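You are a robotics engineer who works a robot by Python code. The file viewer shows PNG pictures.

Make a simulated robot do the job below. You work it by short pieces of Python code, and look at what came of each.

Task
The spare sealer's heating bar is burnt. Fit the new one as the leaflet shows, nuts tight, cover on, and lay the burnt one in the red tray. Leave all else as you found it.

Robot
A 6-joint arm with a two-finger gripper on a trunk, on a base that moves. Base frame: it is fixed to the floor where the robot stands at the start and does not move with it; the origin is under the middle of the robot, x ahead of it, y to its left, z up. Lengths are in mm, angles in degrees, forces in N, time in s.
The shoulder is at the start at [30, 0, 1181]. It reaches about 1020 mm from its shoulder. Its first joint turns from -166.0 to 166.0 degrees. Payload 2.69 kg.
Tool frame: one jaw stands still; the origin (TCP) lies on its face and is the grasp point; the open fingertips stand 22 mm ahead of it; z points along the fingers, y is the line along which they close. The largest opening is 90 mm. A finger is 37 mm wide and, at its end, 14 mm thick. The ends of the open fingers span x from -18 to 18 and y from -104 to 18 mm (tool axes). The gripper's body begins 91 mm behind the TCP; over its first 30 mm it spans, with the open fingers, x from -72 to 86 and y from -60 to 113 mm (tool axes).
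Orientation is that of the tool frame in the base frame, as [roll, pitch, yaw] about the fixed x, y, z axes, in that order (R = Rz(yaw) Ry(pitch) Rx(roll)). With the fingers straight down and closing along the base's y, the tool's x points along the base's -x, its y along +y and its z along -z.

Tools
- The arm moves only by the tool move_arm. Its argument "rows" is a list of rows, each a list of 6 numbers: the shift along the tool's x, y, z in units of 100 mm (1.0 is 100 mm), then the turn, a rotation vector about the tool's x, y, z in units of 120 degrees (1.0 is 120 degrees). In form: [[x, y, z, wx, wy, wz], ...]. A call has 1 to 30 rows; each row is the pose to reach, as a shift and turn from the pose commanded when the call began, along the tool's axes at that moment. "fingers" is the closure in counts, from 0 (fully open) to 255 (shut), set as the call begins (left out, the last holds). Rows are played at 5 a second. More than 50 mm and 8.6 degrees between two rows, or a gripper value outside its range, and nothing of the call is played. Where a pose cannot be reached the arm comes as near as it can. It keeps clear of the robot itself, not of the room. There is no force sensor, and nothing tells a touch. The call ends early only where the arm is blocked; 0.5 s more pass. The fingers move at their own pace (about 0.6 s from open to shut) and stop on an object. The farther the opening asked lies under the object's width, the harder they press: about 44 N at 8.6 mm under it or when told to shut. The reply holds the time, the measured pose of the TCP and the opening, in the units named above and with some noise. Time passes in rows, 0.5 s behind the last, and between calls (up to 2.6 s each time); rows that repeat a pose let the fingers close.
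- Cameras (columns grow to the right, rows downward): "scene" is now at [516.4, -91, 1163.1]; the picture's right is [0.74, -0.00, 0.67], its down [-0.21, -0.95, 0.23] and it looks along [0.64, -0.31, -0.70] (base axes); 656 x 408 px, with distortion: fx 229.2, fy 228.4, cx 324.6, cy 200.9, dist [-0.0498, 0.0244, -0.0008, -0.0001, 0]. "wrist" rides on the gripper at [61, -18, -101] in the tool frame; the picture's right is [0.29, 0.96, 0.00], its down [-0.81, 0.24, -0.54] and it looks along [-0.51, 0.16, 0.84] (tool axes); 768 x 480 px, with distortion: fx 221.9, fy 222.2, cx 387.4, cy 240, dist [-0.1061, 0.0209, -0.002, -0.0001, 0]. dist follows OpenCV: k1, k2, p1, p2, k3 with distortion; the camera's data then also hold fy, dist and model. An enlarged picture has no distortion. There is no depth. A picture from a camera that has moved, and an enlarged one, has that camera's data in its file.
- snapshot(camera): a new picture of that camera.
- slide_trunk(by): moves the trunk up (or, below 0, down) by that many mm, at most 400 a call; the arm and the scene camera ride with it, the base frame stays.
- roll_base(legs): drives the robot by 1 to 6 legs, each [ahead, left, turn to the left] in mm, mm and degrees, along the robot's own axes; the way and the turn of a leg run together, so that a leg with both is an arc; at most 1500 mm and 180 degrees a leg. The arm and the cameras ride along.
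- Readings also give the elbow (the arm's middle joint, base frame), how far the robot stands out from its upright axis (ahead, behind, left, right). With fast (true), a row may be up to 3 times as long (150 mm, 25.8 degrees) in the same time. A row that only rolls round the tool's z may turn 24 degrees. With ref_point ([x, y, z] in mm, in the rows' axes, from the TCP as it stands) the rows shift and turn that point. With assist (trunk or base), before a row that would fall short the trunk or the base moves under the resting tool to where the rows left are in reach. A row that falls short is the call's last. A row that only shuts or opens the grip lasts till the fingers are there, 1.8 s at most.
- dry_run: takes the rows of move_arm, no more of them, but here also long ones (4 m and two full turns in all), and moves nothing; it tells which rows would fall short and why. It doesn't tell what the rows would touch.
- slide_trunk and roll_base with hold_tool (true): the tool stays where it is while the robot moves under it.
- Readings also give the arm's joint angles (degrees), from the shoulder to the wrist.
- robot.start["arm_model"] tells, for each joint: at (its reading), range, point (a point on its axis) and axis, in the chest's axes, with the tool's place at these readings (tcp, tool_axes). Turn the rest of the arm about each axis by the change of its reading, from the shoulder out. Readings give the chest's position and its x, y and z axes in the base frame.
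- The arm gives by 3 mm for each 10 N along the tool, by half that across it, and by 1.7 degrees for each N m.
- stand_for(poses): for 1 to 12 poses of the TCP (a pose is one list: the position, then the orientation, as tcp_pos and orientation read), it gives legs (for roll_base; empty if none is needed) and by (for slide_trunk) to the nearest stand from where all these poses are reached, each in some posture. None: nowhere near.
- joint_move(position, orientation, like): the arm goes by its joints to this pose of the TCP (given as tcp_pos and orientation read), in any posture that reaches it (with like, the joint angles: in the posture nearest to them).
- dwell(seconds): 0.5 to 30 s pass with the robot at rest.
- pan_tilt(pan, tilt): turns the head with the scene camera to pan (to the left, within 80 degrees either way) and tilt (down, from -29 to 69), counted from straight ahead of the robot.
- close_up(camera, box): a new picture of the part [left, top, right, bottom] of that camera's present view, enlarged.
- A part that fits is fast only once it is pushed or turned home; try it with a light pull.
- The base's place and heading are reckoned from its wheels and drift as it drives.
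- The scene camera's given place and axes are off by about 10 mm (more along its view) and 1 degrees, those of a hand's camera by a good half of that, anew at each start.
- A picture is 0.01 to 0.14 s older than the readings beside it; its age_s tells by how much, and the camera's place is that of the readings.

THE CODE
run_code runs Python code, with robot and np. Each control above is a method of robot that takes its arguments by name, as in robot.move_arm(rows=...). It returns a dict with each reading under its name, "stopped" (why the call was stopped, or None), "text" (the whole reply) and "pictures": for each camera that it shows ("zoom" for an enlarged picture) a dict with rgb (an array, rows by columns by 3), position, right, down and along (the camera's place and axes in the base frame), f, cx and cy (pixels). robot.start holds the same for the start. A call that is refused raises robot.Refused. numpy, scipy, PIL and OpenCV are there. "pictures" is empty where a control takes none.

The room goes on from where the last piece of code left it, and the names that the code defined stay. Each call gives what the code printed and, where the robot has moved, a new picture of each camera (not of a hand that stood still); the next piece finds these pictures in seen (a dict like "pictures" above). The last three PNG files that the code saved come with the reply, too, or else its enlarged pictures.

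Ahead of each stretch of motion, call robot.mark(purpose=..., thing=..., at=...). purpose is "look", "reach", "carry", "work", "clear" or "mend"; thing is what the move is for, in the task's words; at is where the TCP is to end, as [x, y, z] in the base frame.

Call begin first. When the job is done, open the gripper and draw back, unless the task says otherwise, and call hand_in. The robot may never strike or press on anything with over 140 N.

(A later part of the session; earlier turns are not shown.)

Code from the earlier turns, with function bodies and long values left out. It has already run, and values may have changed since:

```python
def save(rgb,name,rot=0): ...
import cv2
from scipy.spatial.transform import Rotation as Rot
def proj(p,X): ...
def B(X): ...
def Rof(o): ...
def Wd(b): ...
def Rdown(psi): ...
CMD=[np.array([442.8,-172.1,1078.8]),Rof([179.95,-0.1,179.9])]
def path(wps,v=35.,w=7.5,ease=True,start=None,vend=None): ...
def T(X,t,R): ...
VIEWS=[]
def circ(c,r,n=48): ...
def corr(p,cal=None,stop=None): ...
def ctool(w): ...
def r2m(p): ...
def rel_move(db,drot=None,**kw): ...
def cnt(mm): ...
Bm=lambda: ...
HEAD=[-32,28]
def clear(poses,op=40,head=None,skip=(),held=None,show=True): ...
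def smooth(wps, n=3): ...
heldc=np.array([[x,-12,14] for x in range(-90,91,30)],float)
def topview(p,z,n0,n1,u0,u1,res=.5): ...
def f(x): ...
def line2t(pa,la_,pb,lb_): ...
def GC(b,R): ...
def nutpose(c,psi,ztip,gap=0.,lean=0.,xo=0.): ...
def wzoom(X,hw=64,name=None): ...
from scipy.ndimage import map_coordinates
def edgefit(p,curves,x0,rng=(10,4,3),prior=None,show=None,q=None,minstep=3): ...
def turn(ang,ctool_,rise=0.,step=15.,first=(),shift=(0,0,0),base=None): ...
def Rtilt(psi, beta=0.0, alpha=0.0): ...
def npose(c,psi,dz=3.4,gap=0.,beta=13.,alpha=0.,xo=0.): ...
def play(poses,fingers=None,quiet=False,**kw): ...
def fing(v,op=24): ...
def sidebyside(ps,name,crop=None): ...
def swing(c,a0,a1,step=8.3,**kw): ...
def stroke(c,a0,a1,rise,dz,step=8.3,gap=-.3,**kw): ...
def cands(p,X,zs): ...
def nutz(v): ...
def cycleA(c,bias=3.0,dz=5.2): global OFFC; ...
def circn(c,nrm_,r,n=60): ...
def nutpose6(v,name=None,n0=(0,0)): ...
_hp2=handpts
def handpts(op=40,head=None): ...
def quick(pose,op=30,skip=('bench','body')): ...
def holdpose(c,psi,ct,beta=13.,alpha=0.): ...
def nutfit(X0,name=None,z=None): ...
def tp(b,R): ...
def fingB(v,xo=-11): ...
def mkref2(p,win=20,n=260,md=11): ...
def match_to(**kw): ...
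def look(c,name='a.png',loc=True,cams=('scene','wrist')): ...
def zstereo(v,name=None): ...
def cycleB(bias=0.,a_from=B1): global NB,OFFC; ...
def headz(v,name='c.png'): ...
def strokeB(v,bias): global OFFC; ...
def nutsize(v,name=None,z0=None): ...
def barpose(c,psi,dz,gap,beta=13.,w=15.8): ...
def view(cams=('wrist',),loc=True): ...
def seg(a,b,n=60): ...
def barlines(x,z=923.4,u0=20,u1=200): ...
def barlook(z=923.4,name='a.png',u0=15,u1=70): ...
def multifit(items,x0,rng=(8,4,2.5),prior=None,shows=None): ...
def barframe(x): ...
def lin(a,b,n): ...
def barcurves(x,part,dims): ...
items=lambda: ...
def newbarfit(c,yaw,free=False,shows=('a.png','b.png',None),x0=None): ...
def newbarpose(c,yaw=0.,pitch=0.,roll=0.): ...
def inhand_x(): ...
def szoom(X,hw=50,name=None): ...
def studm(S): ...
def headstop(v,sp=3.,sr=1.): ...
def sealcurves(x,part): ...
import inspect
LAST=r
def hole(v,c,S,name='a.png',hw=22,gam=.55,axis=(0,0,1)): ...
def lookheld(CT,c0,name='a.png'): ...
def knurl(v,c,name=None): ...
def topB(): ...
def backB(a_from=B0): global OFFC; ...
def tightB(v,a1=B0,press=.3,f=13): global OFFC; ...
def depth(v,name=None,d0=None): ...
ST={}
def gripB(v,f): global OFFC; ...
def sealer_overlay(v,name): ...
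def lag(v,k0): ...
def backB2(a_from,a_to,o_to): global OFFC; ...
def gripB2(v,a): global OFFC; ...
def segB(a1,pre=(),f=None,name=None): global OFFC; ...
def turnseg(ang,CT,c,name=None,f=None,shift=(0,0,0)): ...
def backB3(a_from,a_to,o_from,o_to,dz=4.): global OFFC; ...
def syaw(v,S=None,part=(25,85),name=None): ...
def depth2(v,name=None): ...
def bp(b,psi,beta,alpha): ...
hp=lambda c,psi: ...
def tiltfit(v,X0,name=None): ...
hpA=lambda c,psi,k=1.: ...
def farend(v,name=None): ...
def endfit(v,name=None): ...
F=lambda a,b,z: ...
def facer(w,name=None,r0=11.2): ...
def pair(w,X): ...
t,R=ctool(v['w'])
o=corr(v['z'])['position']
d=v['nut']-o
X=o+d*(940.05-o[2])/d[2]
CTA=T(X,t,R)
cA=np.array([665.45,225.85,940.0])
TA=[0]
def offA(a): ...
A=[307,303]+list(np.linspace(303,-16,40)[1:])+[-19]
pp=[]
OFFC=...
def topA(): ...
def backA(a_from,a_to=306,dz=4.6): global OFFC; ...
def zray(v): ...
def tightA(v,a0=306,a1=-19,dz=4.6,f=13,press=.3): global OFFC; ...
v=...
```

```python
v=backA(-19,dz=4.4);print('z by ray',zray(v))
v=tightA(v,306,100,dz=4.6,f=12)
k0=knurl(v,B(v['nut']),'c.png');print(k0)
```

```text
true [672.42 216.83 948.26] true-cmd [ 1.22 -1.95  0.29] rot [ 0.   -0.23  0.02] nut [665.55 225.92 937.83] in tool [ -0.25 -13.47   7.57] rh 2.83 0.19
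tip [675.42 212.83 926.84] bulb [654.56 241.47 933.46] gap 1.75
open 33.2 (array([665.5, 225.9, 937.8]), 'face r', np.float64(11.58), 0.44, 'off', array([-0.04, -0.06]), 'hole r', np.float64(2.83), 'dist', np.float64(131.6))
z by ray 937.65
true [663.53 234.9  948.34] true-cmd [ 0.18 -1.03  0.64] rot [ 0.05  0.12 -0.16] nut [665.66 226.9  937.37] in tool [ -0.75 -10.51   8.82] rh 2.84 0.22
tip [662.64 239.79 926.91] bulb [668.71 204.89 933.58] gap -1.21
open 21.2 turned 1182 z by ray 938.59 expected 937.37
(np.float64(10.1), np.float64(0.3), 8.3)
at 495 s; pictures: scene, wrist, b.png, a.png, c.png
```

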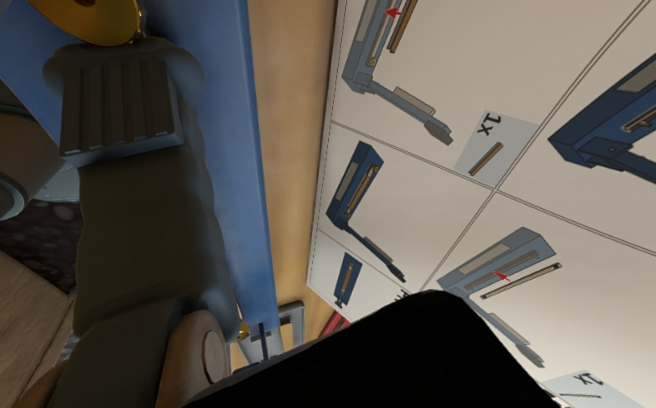

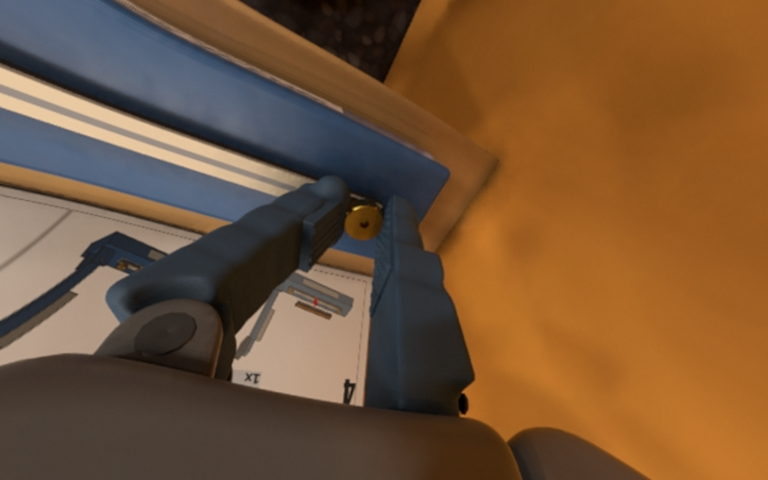

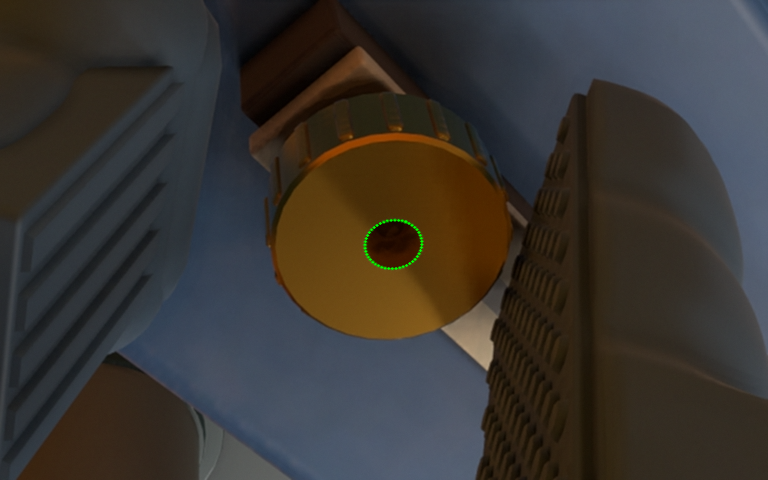

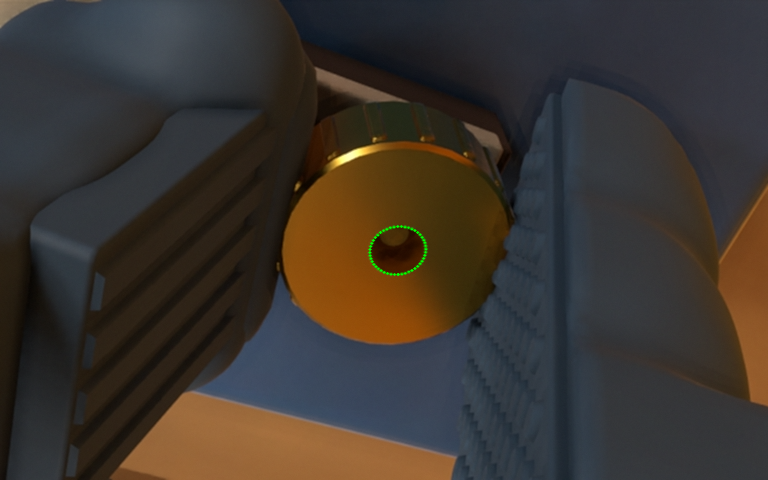

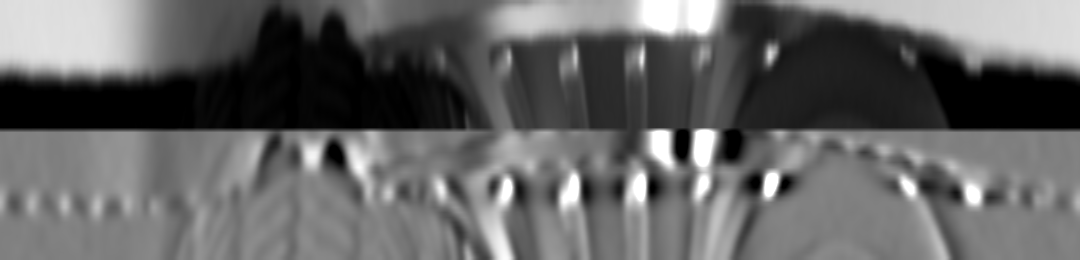

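```python
def segA(a0,a1,name='a.png'):
    global OFFC
    pp=[]
    for a in np.linspace(a0,a1,int(np.ceil((a0-a1)/8.3))+1)[1:]:
        OFFC=offA(a);pp.append(npose(np.r_[ST['c'][:2],max(936.6,topA()-.8*(a0-a)/360-.3)],a,ST['dz'],-1.))
    r=play(pp,quiet=True);TA[0]+=a0-a1
    v=look(np.r_[cA[:2],topA()],'b.png');print('psi',a1,'open',r['opening'],'turned',TA[0],'z by ray',zray(v),'expected',round(topA(),2),'knurl',knurl(v,B(v['nut'])),'lag',round(lag(v,k0),1))
    sealer_overlay(v,name);return v
ST.update(c=np.array([665.55,225.92]),dz=4.6)
v=segA(100,60)
if abs(lag(v,k0))<2.5: v=segA(60,20)
```

```text
true [669.89 234.02 948.44] true-cmd [ 0.7  -0.95  0.83] rot [0.04 0.03 0.19] nut [666.56 226.52 937.28] in tool [ -0.85 -10.47   9.03] rh 2.83 0.16
psi 60 open 21.2 turned 1222 z by ray 938.94 expected 937.28 knurl (np.float64(15.2), np.float64(22.5), 8.9) lag -0.3
true [673.1  229.47 948.51] true-cmd [ 0.11 -1.04  0.98] rot [ 0.14 -0.13 -0.25] nut [665.79 225.91 937.2 ] in tool [ -0.9  -10.45   9.17] rh 2.82 0.14
psi 20 open 21.2 turned 1262 z by ray 937.51 expected 937.2 knurl (np.float64(19.5), np.float64(22.2), 6.2) lag -0.6
at 498 s; pictures: scene, wrist, b.png, a.png
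```

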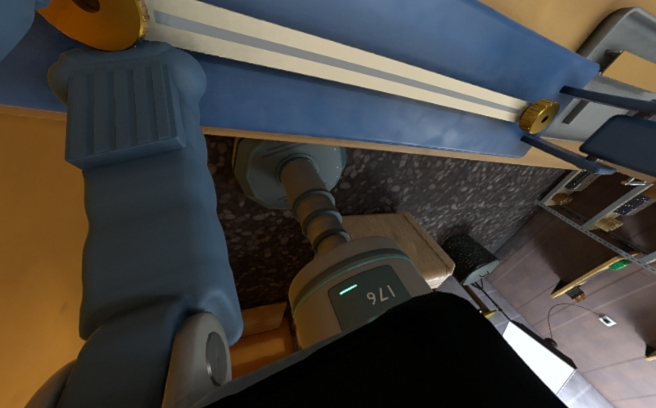

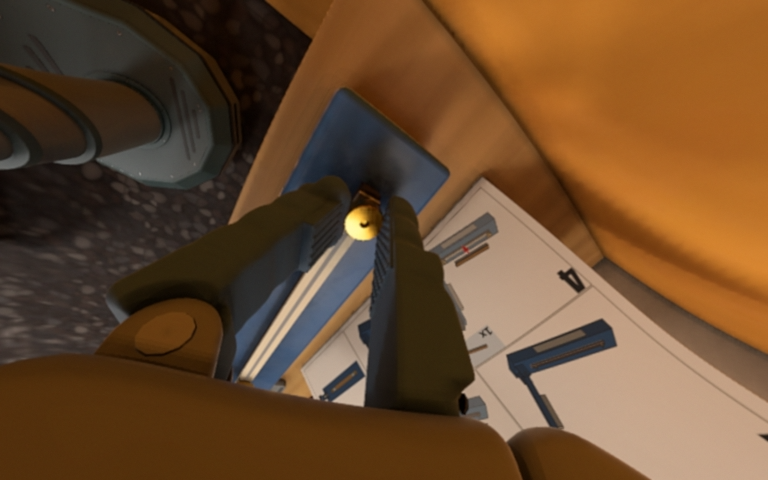

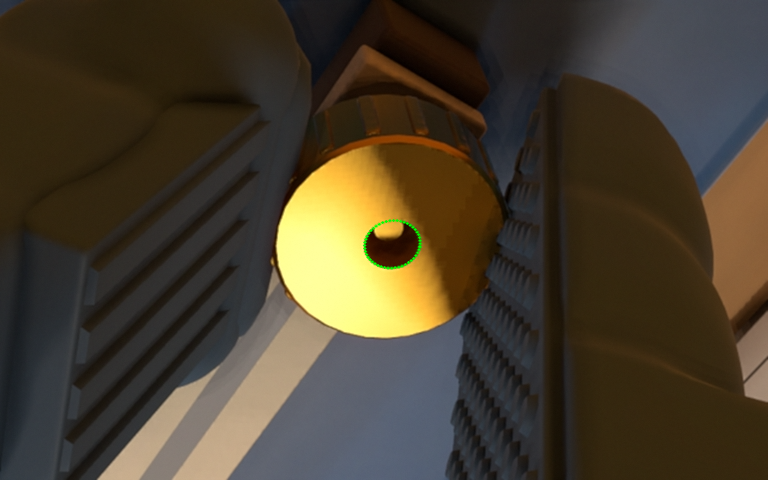

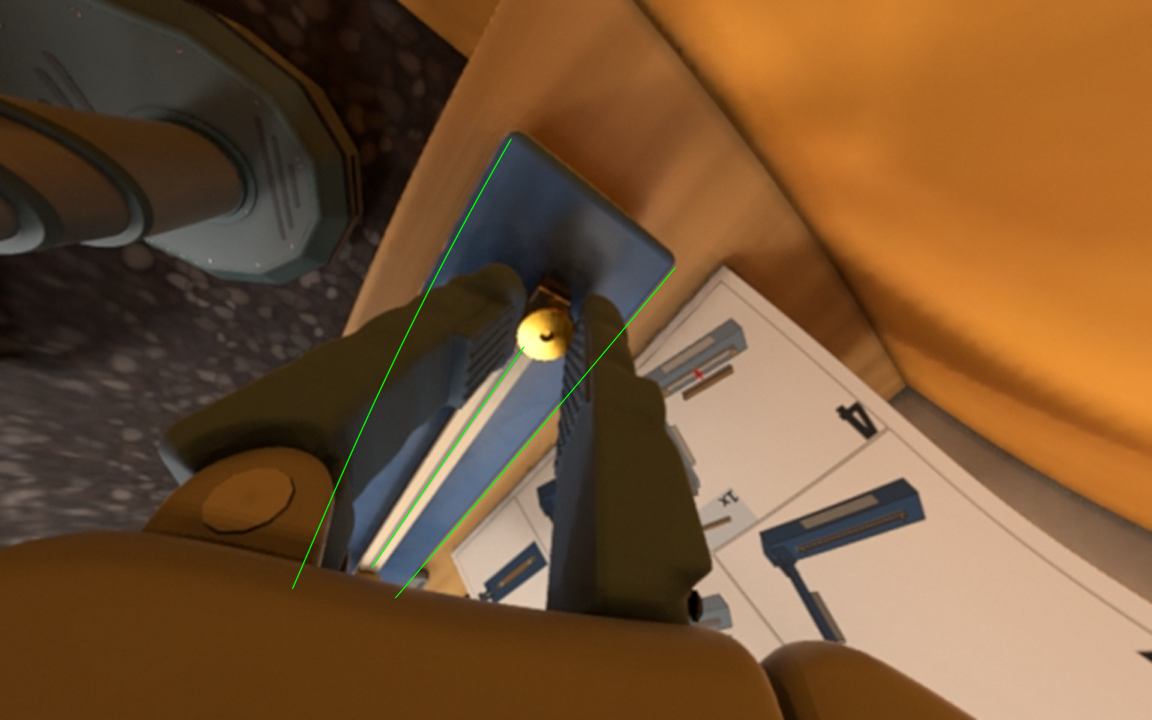

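```python
v=segA(20,-19)
print(B(Rot.from_matrix(Rof(LAST['orientation'])@CMD[1].T).as_rotvec(degrees=True)))
```

```text
true [673.59 223.98 948.42] true-cmd [ 0.55 -0.81  0.98] rot [ 0.33 -0.18  0.19] nut [665.63 225.84 937.11] in tool [ -0.88 -10.48   9.18] rh 2.84 0.19
psi -19 open 21.2 turned 1301 z by ray 937.16 expected 937.11 knurl (np.float64(4.4), np.float64(0.8), 8.9) lag 0.6
[ 0.42 -0.23  0.04]
at 499 s; pictures: scene, wrist, b.png, a.png
```

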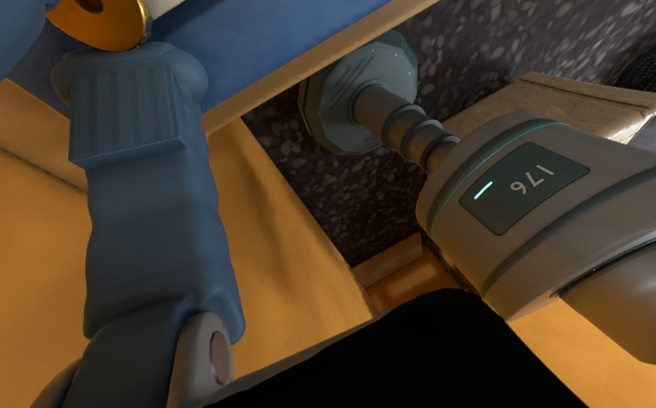

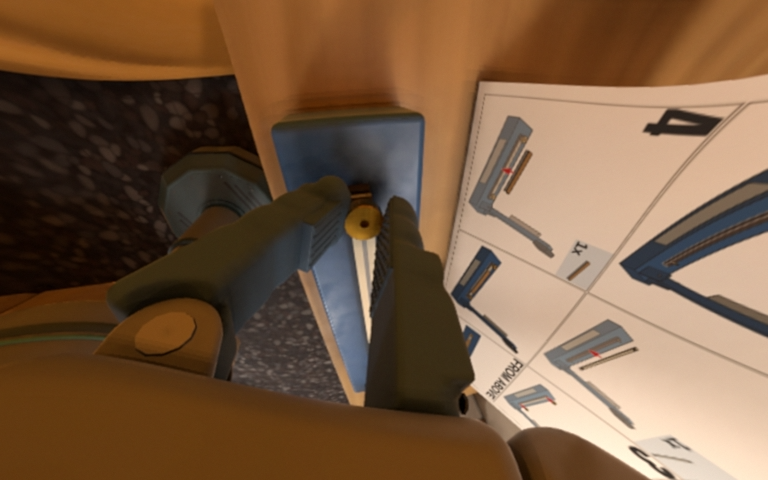

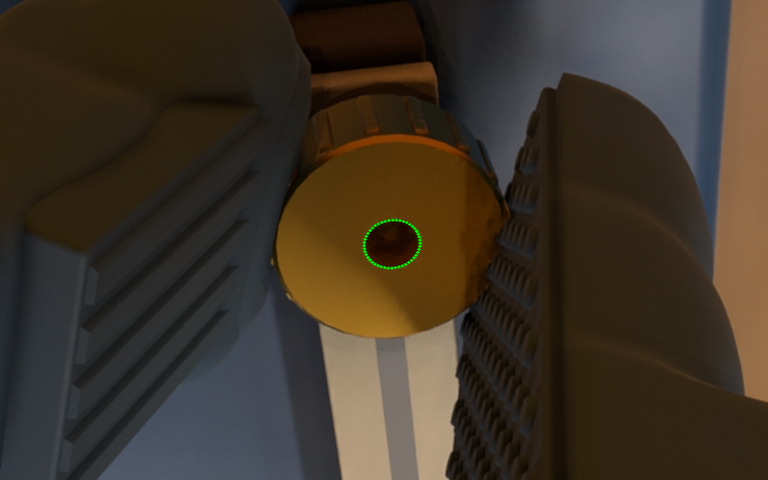

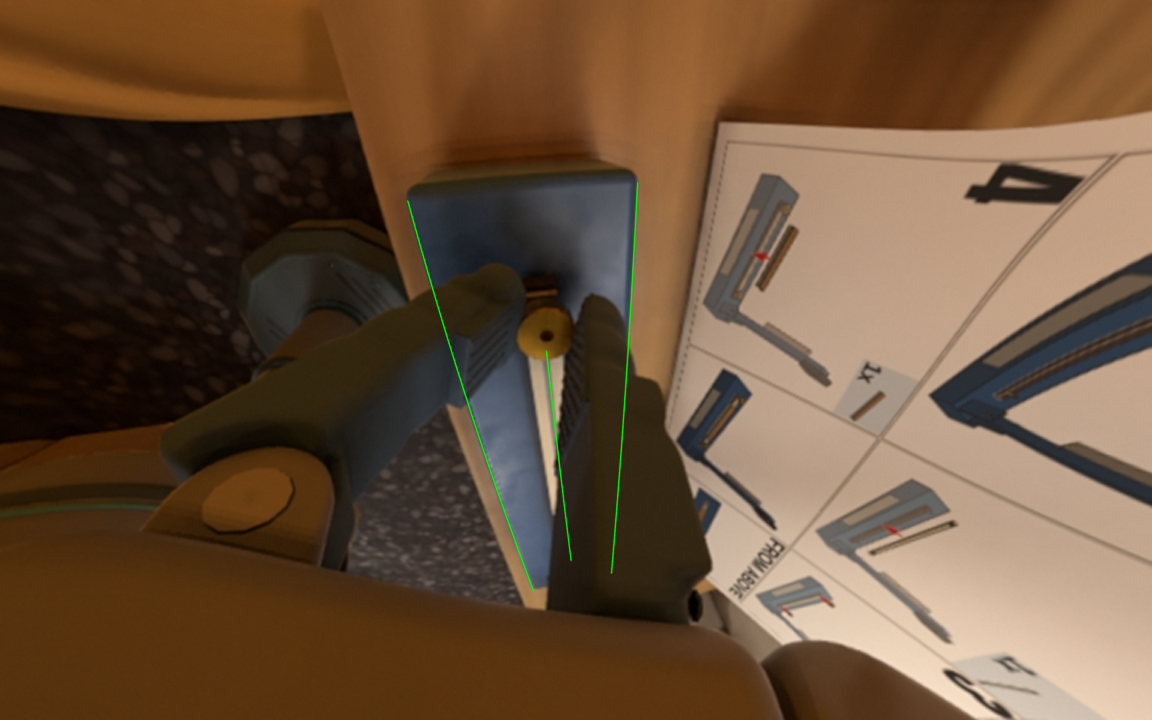

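```python
v=backA(-19,296,dz=4.4);print('z by ray',zray(v))
v=tightA(v,296,256,dz=4.8,f=10)
k0=knurl(v,B(v['nut']));print(k0)
ST.update(c=np.array([665.55,225.92]),dz=4.8)
v=segA(256,222)
```

```text
true [670.27 216.57 947.36] true-cmd [ 0.65 -1.27  0.07] rot [0.05 0.04 0.05] nut [665.64 225.97 937.11] in tool [ -0.02 -12.51   7.64] rh 2.83 0.11
tip [672.42 212.14 925.92] bulb [656.88 243.95 932.66] gap 0.78
open 33.1 (array([665.6, 226. , 937.1]), 'face r', np.float64(11.56), 0.33, 'off', array([-0.07, -0.02]), 'hole r', np.float64(2.83), 'dist', np.float64(131.5))
z by ray 936.76
too few 5
true [663.72 216.94 946.87] true-cmd [ 0.75 -1.94  0.17] rot [-0.08 -0.35  0.22] nut [665.39 225.23 937.02] in tool [ -0.41 -10.46   7.69] rh 2.85 0.33
tip [662.67 212.1  925.43] bulb [671.07 246.51 932.14] gap -1.27
open 21.5 turned 1341 z by ray 937.3 expected 937.02
(np.float64(7.9), np.float64(21.7), 10.7)
too few 1
true [659.85 219.9  946.83] true-cmd [ 1.33 -1.59  0.1 ] rot [ 0.13 -0.28  0.1 ] nut [665.88 225.91 936.94] in tool [ -0.44 -10.47   7.78] rh 2.86 0.15
psi 222 open 21.2 turned 1375 z by ray 936.36 expected 936.94 knurl (np.float64(19.4), np.float64(22.4), 9.2) lag 0.7
at 512 s; pictures: scene, wrist, b.png, a.png
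```

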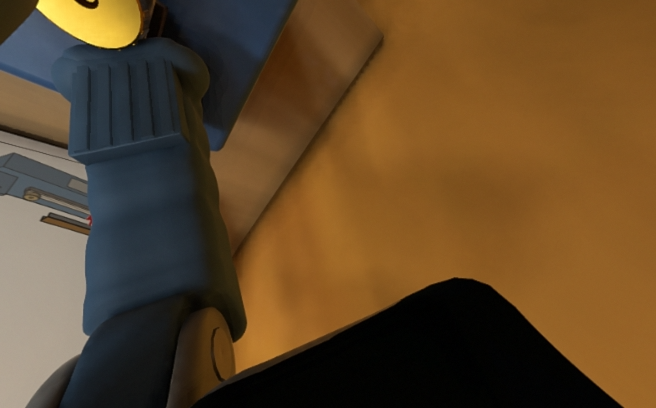

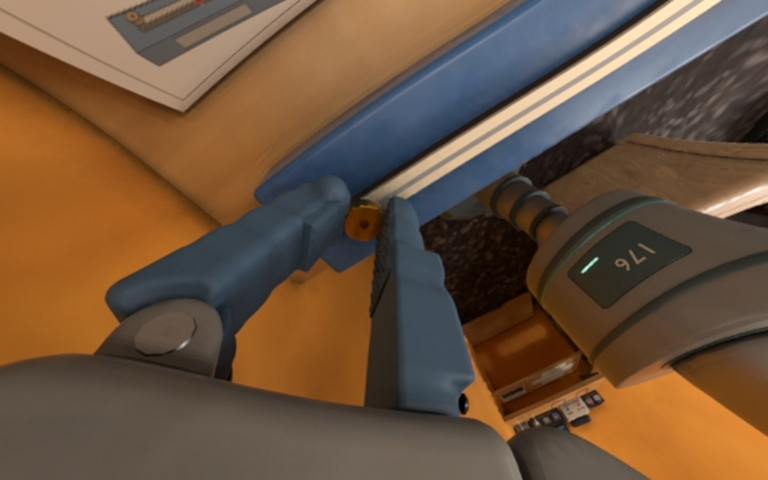

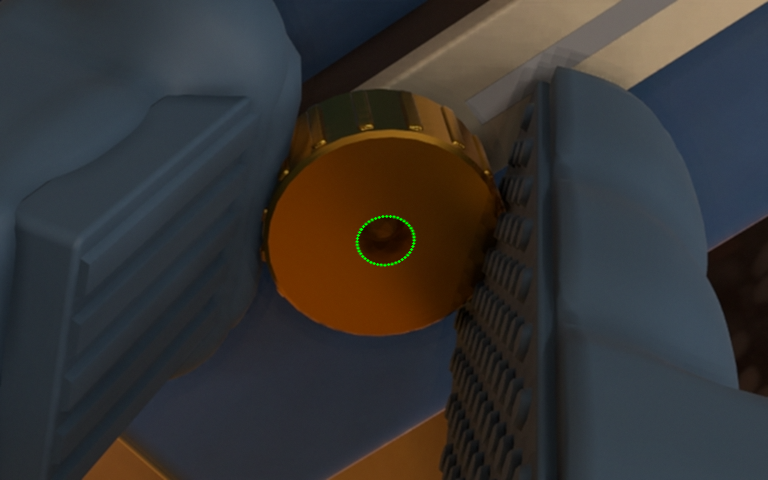

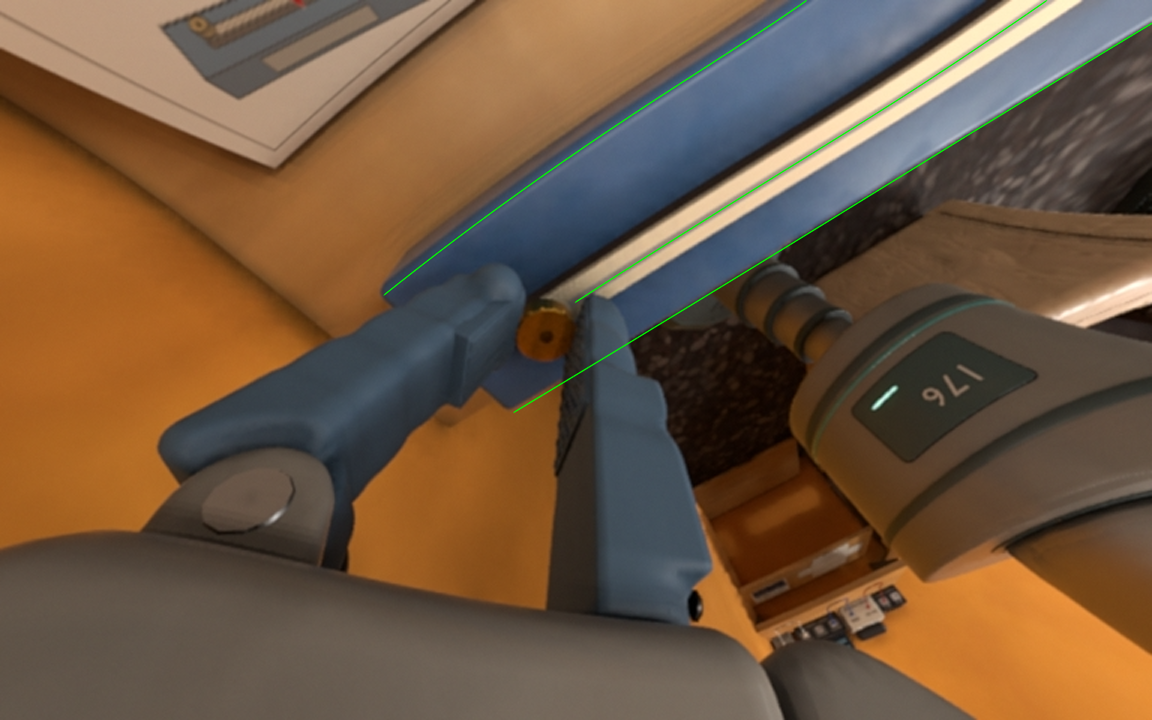

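```python
def syawA(v,part=(-130,-45)):
    F=lambda x,a:np.array([Wd([cA[0]+x[1]+a*np.cos(np.radians(x[0]))-bb*np.sin(np.radians(x[0])),cA[1]+a*np.sin(np.radians(x[0]))+bb*np.cos(np.radians(x[0])),923.4]) for bb in np.linspace(*part,50)])
    x,e,n=edgefit(v['w'],lambda x:[F(x,-1.72),F(x,1.72)],[.3,0],rng=(6,4,3),prior=[3,1]);return x.round(2),round(e,2),n
def yerr(): return round(B(Rot.from_matrix(Rof(LAST['orientation'])@CMD[1].T).as_rotvec(degrees=True))[2],2)
print(syawA(v));a=222
for i in range(3):
    v=segA(a,a-30);a-=30;y=syawA(v);print('sealer',y,'hand yaw miss',yerr())
    if abs(lag(v,k0))>3 or y[0][0]<-.6 or yerr()>.8: break
```

```text
(array([0.08, 0.13]), 0.0, 100)
true [657.19 224.23 946.24] true-cmd [ 0.77 -1.28 -0.57] rot [-0.05 -0.41  0.  ] nut [665.64 226.13 936.88] in tool [ -0.12 -10.5    7.25] rh 2.84 0.17
psi 192 open 21.2 turned 1405 z by ray 937.06 expected 936.88 knurl (np.float64(11.9), np.float64(22.4), 8.7) lag 0.7
code25:17: RuntimeWarning: invalid value encountered in cast
  else: cv2.polylines(im,[np.round(u*16).astype(np.int32)],False,c,1,cv2.LINE_AA,4)
sealer (array([ 0.12, -0.14]), 0.01, 89) hand yaw miss -0.06
true [657.   228.25 946.42] true-cmd [ 0.4  -1.76 -0.52] rot [ 0.21 -0.38  0.36] nut [665.24 225.94 936.81] in tool [ -0.24 -10.46   7.49] rh 2.85 0.17
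psi 162 open 21.2 turned 1435 z by ray 936.99 expected 936.81 knurl (np.float64(5.5), np.float64(0.5), 8.9) lag 1.4
sealer (array([ 0.13, -0.58]), 0.23, 66) hand yaw miss 0.34
true [659.64 232.35 946.28] true-cmd [ 0.62 -1.47 -0.75] rot [-0.01 -0.27  0.2 ] nut [665.51 226.09 936.74] in tool [ -0.11 -10.48   7.4 ] rh 2.84 0.22
psi 132 open 21.2 turned 1465 z by ray 937.12 expected 936.74 knurl (np.float64(20.8), np.float64(1.0), 8.4) lag 1.8
sealer (array([ 0.22, -0.46]), 0.01, 81) hand yaw miss 0.14
at 516 s; pictures: scene, wrist, b.png, a.png
```

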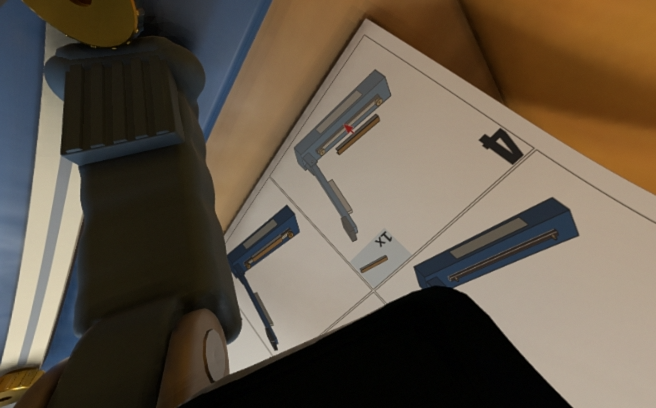

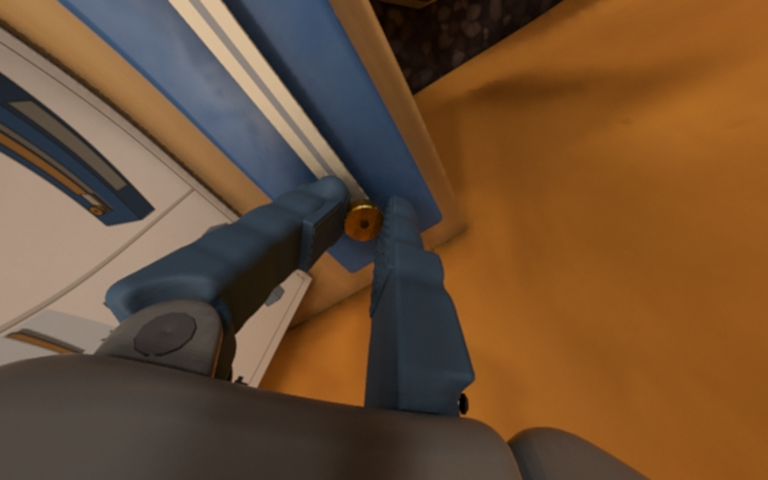

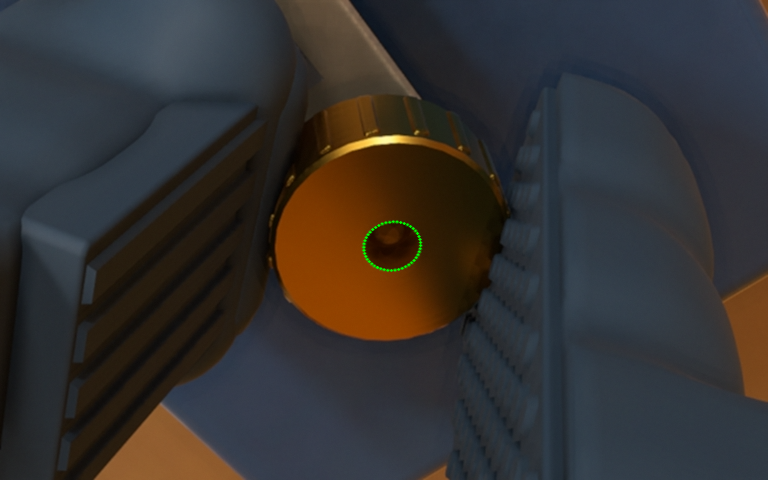

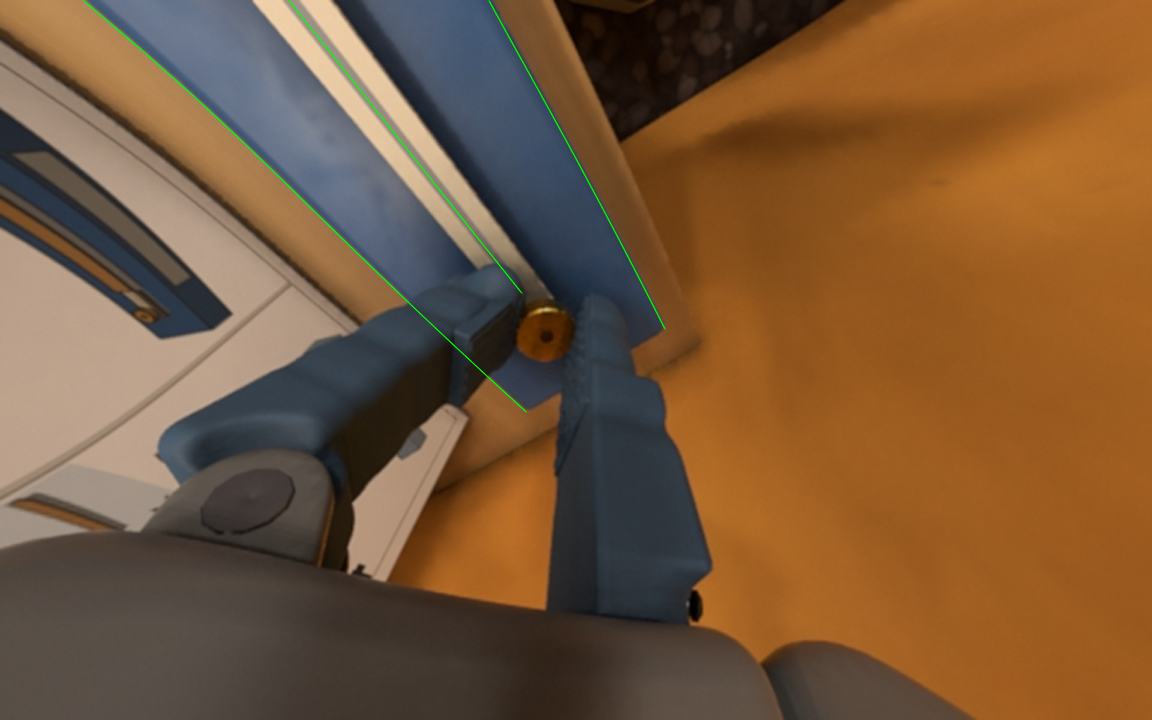

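```python
import warnings;warnings.filterwarnings('ignore')
for i in range(3):
    v=segA(a,a-24);a-=24;y=syawA(v);print('sealer',y,'hand yaw miss',yerr())
    if abs(lag(v,k0))>5 or y[0][0]<-.6 or yerr()>.8: break
```

```text
true [662.94 234.63 946.41] true-cmd [ 0.78 -1.04 -0.62] rot [ 0.01 -0.13  0.36] nut [665.75 226.58 936.7 ] in tool [ -0.11 -10.48   7.55] rh 2.84 0.15
psi 108 open 21.2 turned 1489 z by ray 937.83 expected 936.7 knurl (np.float64(19.7), np.float64(1.3), 9.4) lag 2.2
sealer (array([ 0.33, -0.32]), 0.04, 100) hand yaw miss 0.04
true [667.05 235.55 946.46] true-cmd [ 1.29 -0.55 -0.57] rot [0.01 0.19 0.27] nut [666.2  227.05 936.7 ] in tool [ -0.03 -10.52   7.59] rh 2.84 0.31
psi 84 open 21.2 turned 1513 z by ray 938.45 expected 936.7 knurl (np.float64(18.3), np.float64(1.6), 8.6) lag 2.4
sealer (array([0.06, 0.12]), 0.25, 89) hand yaw miss 0.24
true [670.85 234.23 946.55] true-cmd [ 1.64 -0.78 -0.49] rot [ 0.12 -0.22  0.56] nut [666.76 226.87 936.7 ] in tool [ -0.04 -10.45   7.66] rh 2.83 0.19
psi 60 open 21.2 turned 1537 z by ray 938.63 expected 936.7 knurl (np.float64(16.8), np.float64(1.2), 9.3) lag 2.0
sealer (array([ 1.7 , -1.01]), 0.6, 7) hand yaw miss 0.44
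at 518 s; pictures: scene, wrist, b.png, a.png
```

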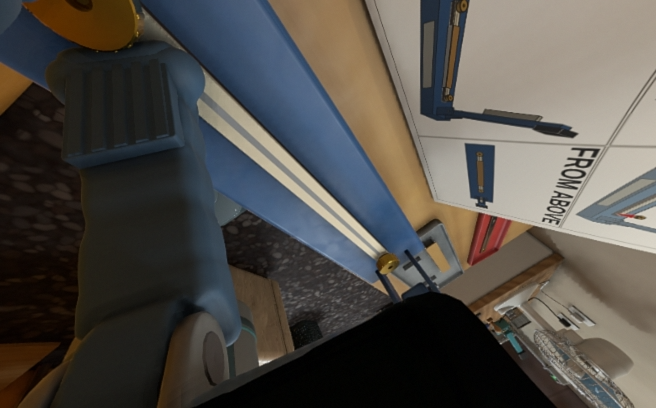

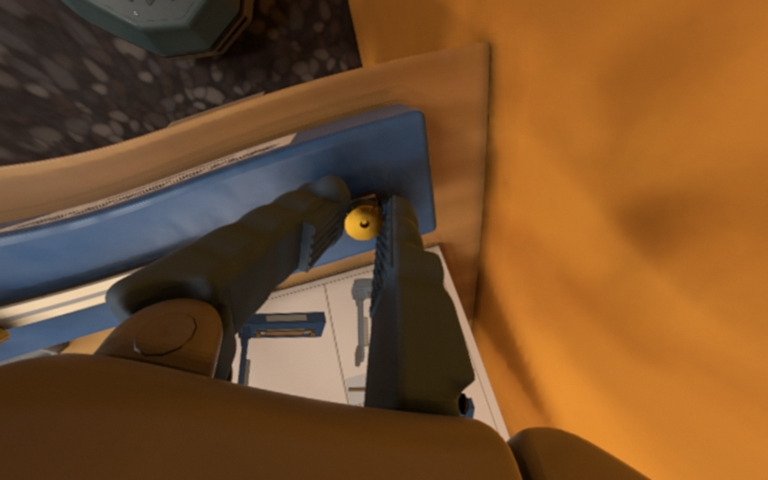

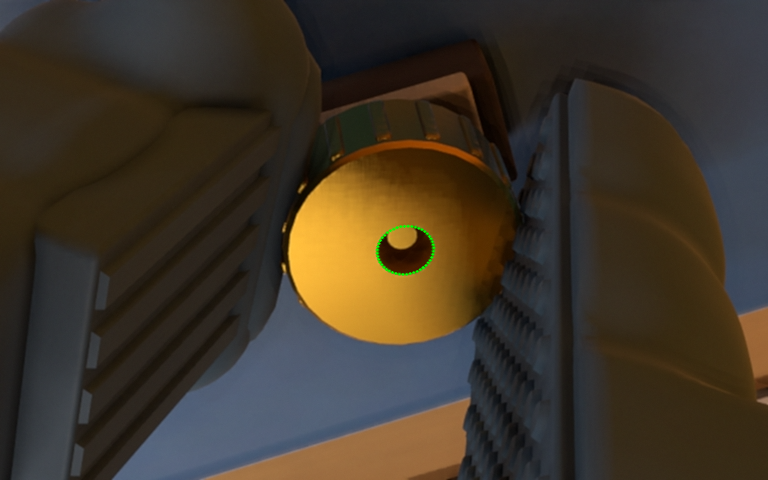

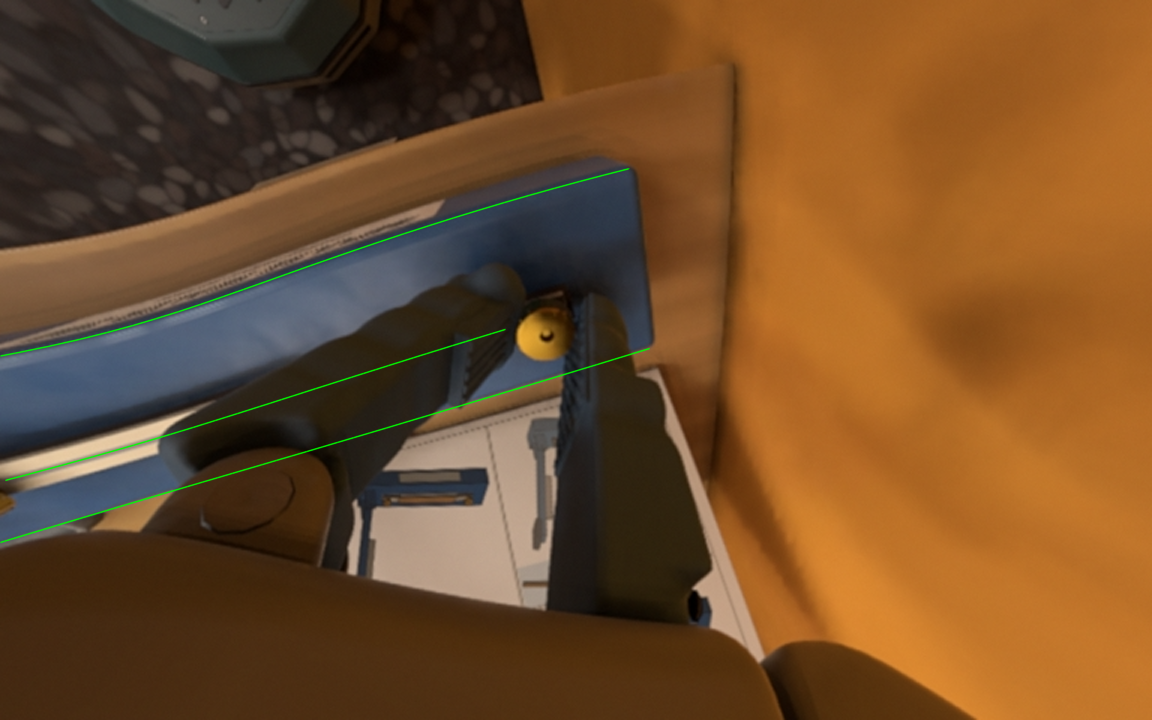

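```python
def depth3(v,name=None):
    p=v['z'];q=corr(p);X=v['nut'].copy();g=np.log(cv2.GaussianBlur(np.asarray(p['rgb']).astype(np.float32),(0,0),1.).sum(2)+15)
    # refit hole and face together
    best=None
    for dx in np.arange(-1.6,1.7,.2):
        for dy in np.arange(-1.6,1.7,.2):
            c=X+[dx,dy,0];S=lambda r:map_coordinates(g,proj(q,circ(c,r,36))[:,::-1].T,order=1)
            sc=np.median(np.abs(S(3.15)-S(2.5)))+np.median(np.abs(S(11.9)-S(11.2)))*.5
            if best is None or sc>best[0]: best=(sc,c)
    x,e,n=edgefit(p,lambda x:[circ([x[0],x[1],X[2]],2.83,48),circ([x[0],x[1],X[2]],11.55,60)],best[1][:2],rng=(2,1.5));H=np.r_[x,X[2]]
    u0=proj(q,circ(H,2.55,60)).astype(np.float32);res=[]
    for d in np.arange(1.5,6,.05):
        a=proj(q,circ(H-[0,0,d],1.35,60));b=proj(q,circ(H-[0,0,d],1.75,60));ok=np.array([cv2.pointPolygonTest(u0,(float(w[0]),float(w[1])),False)>0 for w in b])
        s=map_coordinates(g,a[:,::-1].T,order=1)-map_coordinates(g,b[:,::-1].T,order=1)
        res.append((s[ok].mean() if ok.sum()>8 else 0,d))
    sc,d=max(res)
    u=proj(q,[H])[0];im=np.asarray(p['rgb'])[int(u[1])-45:int(u[1])+45,int(u[0])-45:int(u[0])+45].astype(np.float32);im=(im/im.max())**.7*255
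    im=cv2.resize(im.astype(np.uint8),None,fx=2,fy=2,interpolation=cv2.INTER_CUBIC);cv2.putText(im,'%s %.2f'%(v['name'],d),(3,14),0,.5,(0,255,0))
    return round(d,2),round(float(sc),2),im
ims=[]
for w in VIEWS:
    if 'nut' in w and (str(w['name']) in ('15','18','19','20','21','22','23') or int(w['name'])>=153):
        t,R=ctool(w['w']);Rb=Bm()@R;psi=np.degrees(np.arctan2(Rb[1,1],Rb[0,1]))%360
        er=B(Rot.from_matrix(Rof(w['o']['orientation'])@w['cmd'][1].T).as_rotvec(degrees=True))
        d,sc,im=depth3(w);ims.append(im);print(w['name'],round(psi),d,sc,'yaw',er[2].round(2))
while len(ims)%6: ims.append(ims[0]*0)
save(np.concatenate([np.concatenate(ims[i:i+6],1) for i in range(0,len(ims),6)]),'a.png')
```

```text
15 320 3.75 0.11 yaw -0.21
18 340 3.05 0.25 yaw 0.19
19 340 3.0 0.28 yaw 0.09
20 14 2.85 1.19 yaw -0.11
21 164 3.45 0.21 yaw -0.11
22 308 4.5 0.06 yaw -0.11
23 340 4.35 0.12 yaw -0.01
153 341 4.95 0.09 yaw -0.06
154 306 5.05 0.05 yaw 0.14
155 100 3.5 0.53 yaw -0.26
156 60 3.25 1.46 yaw -0.06
157 20 3.2 1.23 yaw -0.26
158 341 4.15 0.14 yaw 0.04
159 296 4.45 0.02 yaw -0.06
160 256 4.2 0.07 yaw 0.14
161 222 3.1 0.24 yaw 0.14
162 192 3.1 0.23 yaw -0.06
163 162 3.05 0.32 yaw 0.34
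164 132 3.05 0.38 yaw 0.14
165 108 2.9 0.62 yaw 0.04
166 84 2.9 0.54 yaw 0.24
167 61 2.65 1.42 yaw 0.44
at 518 s; pictures: a.png
```

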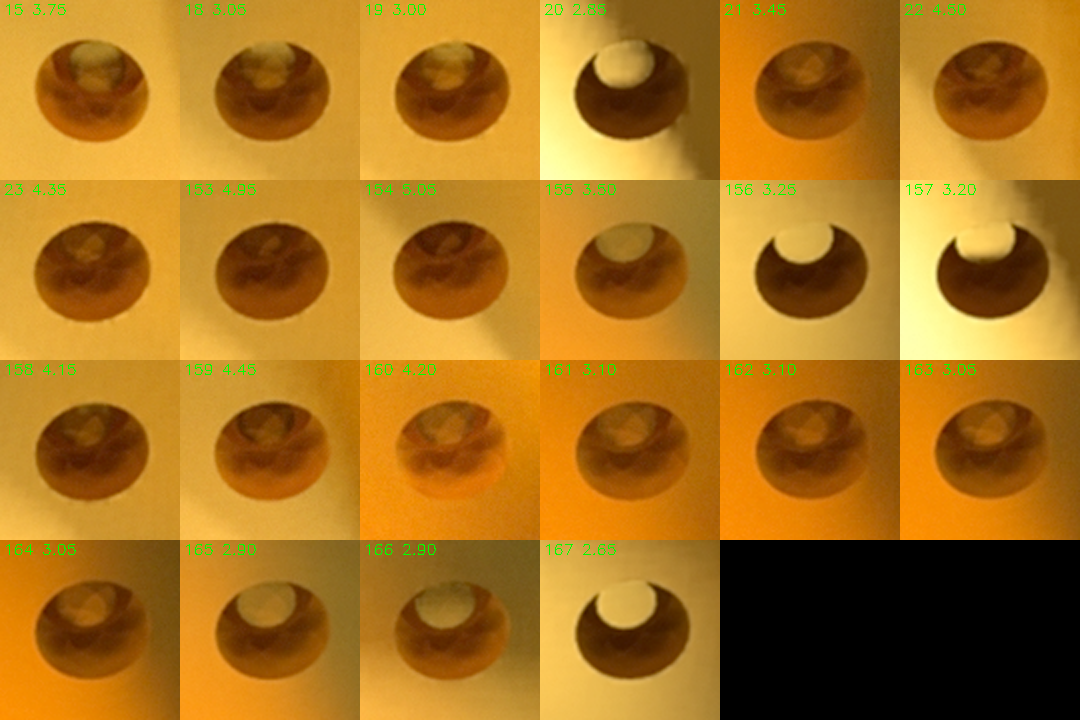

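```python
def syawA2(v):
    F=lambda x,a,z,part:np.array([Wd([cA[0]+x[1]+a*np.cos(np.radians(x[0]))-bb*np.sin(np.radians(x[0])),cA[1]+a*np.sin(np.radians(x[0]))+bb*np.cos(np.radians(x[0])),z]) for bb in np.linspace(*part,50)])
    x,e,n=edgefit(v['s'],lambda x:[F(x,-1.72,923.4,(-220,-90)),F(x,1.72,923.4,(-220,-90))],[.3,0],rng=(14,6,3),prior=[3,.3]);return x.round(2),round(e,2),n
print(syawA2(v))
for i in range(2):
    v=segA(a,a-16);a-=16;print('sealer',syawA2(v),'hand yaw miss',yerr(),'depth',depth3(v)[:2])
    if abs(lag(v,k0))>5 or yerr()>1.: break
```

```text
(array([0.13, 0.03]), 0.0, 100)
true [673.11 231.9  945.87] true-cmd [ 1.99 -1.66 -1.16] rot [-0.06 -0.04  0.61] nut [666.72 226.07 936.7 ] in tool [  0.36 -10.48   6.99] rh 2.79 0.18
psi 44 open 21.2 turned 1553 z by ray 938.45 expected 936.7 knurl (np.float64(0.3), np.float64(0.7), 7.2) lag 1.5
sealer (array([0.14, 0.33]), 0.01, 100) hand yaw miss 0.54 depth (np.float64(2.6), 1.59)
true [673.14 230.1  946.53] true-cmd [ 0.6  -1.52 -0.5 ] rot [ 0.05 -0.14  0.7 ] nut [665.72 226.07 936.7 ] in tool [  0.03 -10.46   7.65] rh 2.8 0.16
psi 28 open 21.2 turned 1569 z by ray 936.84 expected 936.7 knurl (np.float64(8.2), np.float64(2.0), 7.2) lag 2.7
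sealer (array([0.22, 1.44]), 0.23, 50) hand yaw miss 0.44 depth (np.float64(2.6), 1.64)
at 520 s; pictures: scene, wrist, b.png, a.png
```

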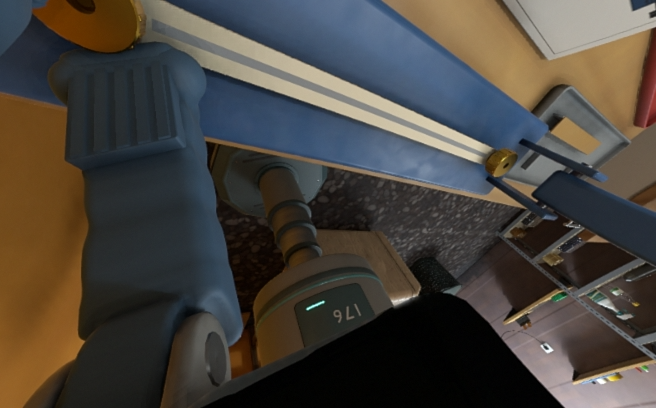

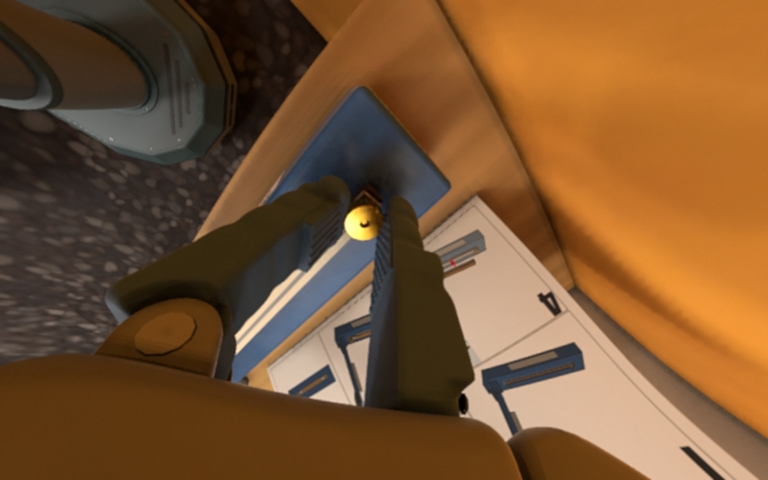

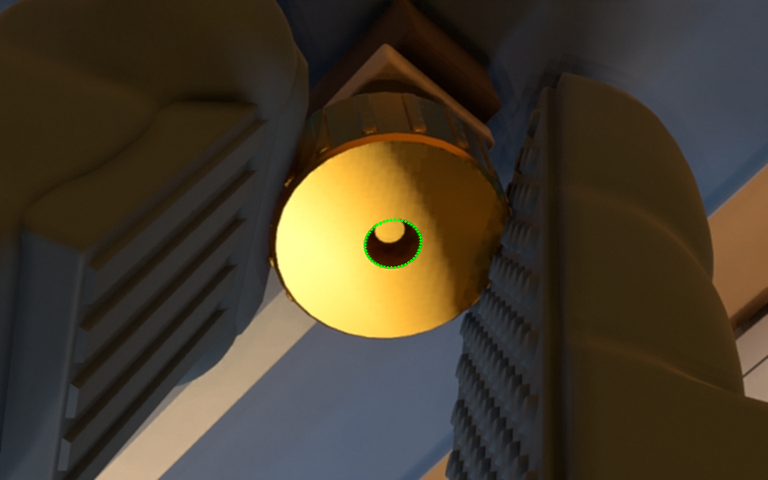

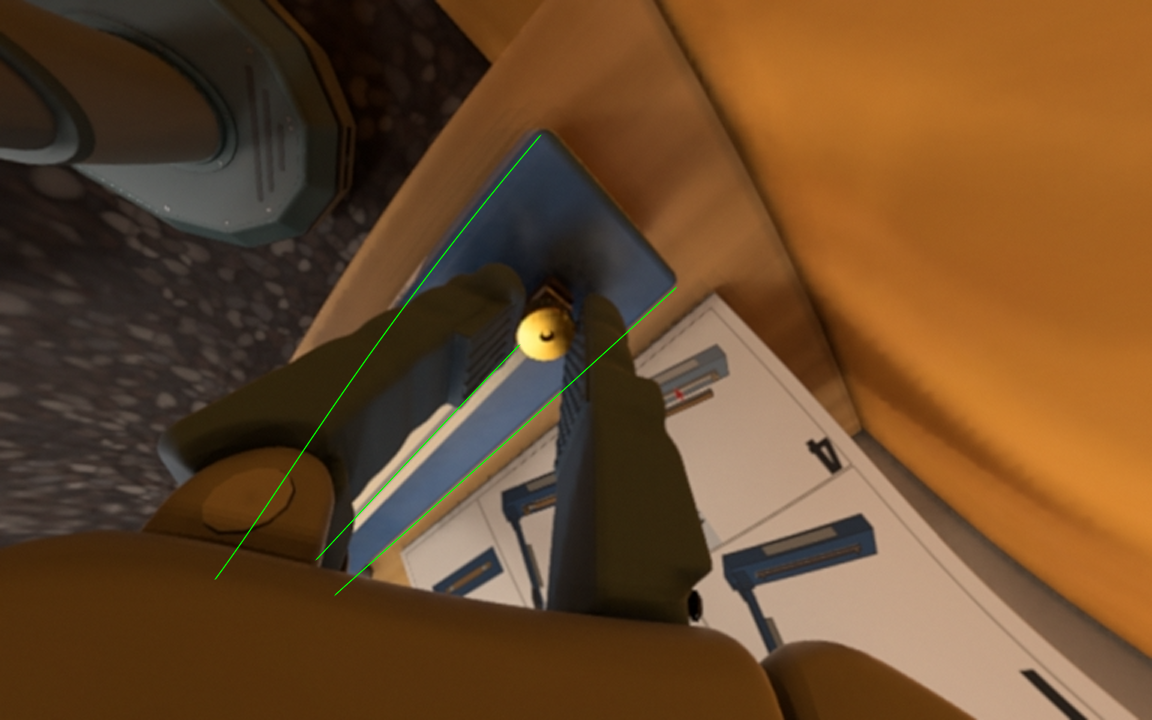

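```python
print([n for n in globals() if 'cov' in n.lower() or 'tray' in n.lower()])
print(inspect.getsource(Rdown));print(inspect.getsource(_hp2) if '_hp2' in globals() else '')
print(heldc.min(0),heldc.max(0))
OFFC=np.array([.5,-1.4,-.3])
c=np.r_[cA[:2],936.7]
w0=npose(c,28,1.5,2.);w1=npose(c+[0,0,22],26,1.5,3.)
for nn,zz in ((500,985),(490,985),(510,985),(500,1010)):
    wps=[w1,bp([600,150,995],12,6,0),bp([nn,0,zz],0,0,0),bp([nn,-255,zz],0,0,0),bp([620,-320,975],1.4,0,0),bp([744,-313,950],1.4,0,0),bp([746,-313,915],1.4,0,0)]
    pp=path(smooth(wps,2),v=42,w=8);print(nn,zz,len(pp));_=clear(pp,36,head=HEAD)
```

```text
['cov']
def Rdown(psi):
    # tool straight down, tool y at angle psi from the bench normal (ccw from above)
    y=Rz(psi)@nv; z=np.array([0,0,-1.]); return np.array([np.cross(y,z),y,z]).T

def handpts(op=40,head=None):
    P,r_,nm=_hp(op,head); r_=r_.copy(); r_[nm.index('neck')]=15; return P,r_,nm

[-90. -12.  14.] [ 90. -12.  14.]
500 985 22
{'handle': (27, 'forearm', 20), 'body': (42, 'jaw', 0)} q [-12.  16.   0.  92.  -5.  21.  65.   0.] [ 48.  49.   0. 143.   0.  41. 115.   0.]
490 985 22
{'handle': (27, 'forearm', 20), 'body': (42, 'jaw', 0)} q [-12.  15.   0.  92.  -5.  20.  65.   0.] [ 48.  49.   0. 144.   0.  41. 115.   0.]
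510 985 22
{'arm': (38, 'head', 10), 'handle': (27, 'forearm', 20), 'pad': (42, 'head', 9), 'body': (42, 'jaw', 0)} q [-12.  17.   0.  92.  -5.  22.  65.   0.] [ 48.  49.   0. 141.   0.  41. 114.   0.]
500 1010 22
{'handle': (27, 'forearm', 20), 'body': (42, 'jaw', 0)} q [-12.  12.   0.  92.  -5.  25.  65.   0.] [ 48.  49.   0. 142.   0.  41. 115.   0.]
at 520 s; pictures: none, as the robot has not moved
```

```python
robot.mark(purpose='clear',thing='nut at the far end',at=list(w1[0]))
r=play([rel_move([0,0,.3])]*2,fingers=cnt(26),quiet=True)
CM=[CMD[0].copy(),CMD[1].copy()];CMD[:]=[w0[0],w0[1]]
wps=[w1,bp([600,150,995],12,6,0),bp([502,0,985],0,0,0),bp([502,-255,985],0,0,0),bp([620,-320,975],1.4,0,0),bp([744,-313,950],1.4,0,0),bp([747,-313,912],1.4,0,0)]
pp=[w0]+path(smooth(wps,2),v=42,w=8);CMD[:]=CM
robot.mark(purpose='reach',thing='cover',at=list(bp([745,-313,878],1.4,0,0)[0]))
r=play(pp,fingers=cnt(36))
v=view(('scene','wrist'))
pz=wzoom(Wd([733,-313,871]),110,'a.png')
```

```text
t 526.5 map [ 745.55 -312.12  908.64] err [-0.95 -0.52 -3.66] rot err [ 0.19 -0.27 -0.16] open 36.5 q [42.6, 48.7, 0.0, 92.9, 0.5, 38.0, 69.7] out [568.0, 270.0, 270.0, 489.0]
too few 0
true [ 746.27 -312.56  910.32] true-cmd [-0.23 -0.96 -1.98] rot [ 0.26 -0.26 -0.26]
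at 527 s; pictures: scene, wrist, a.png
```

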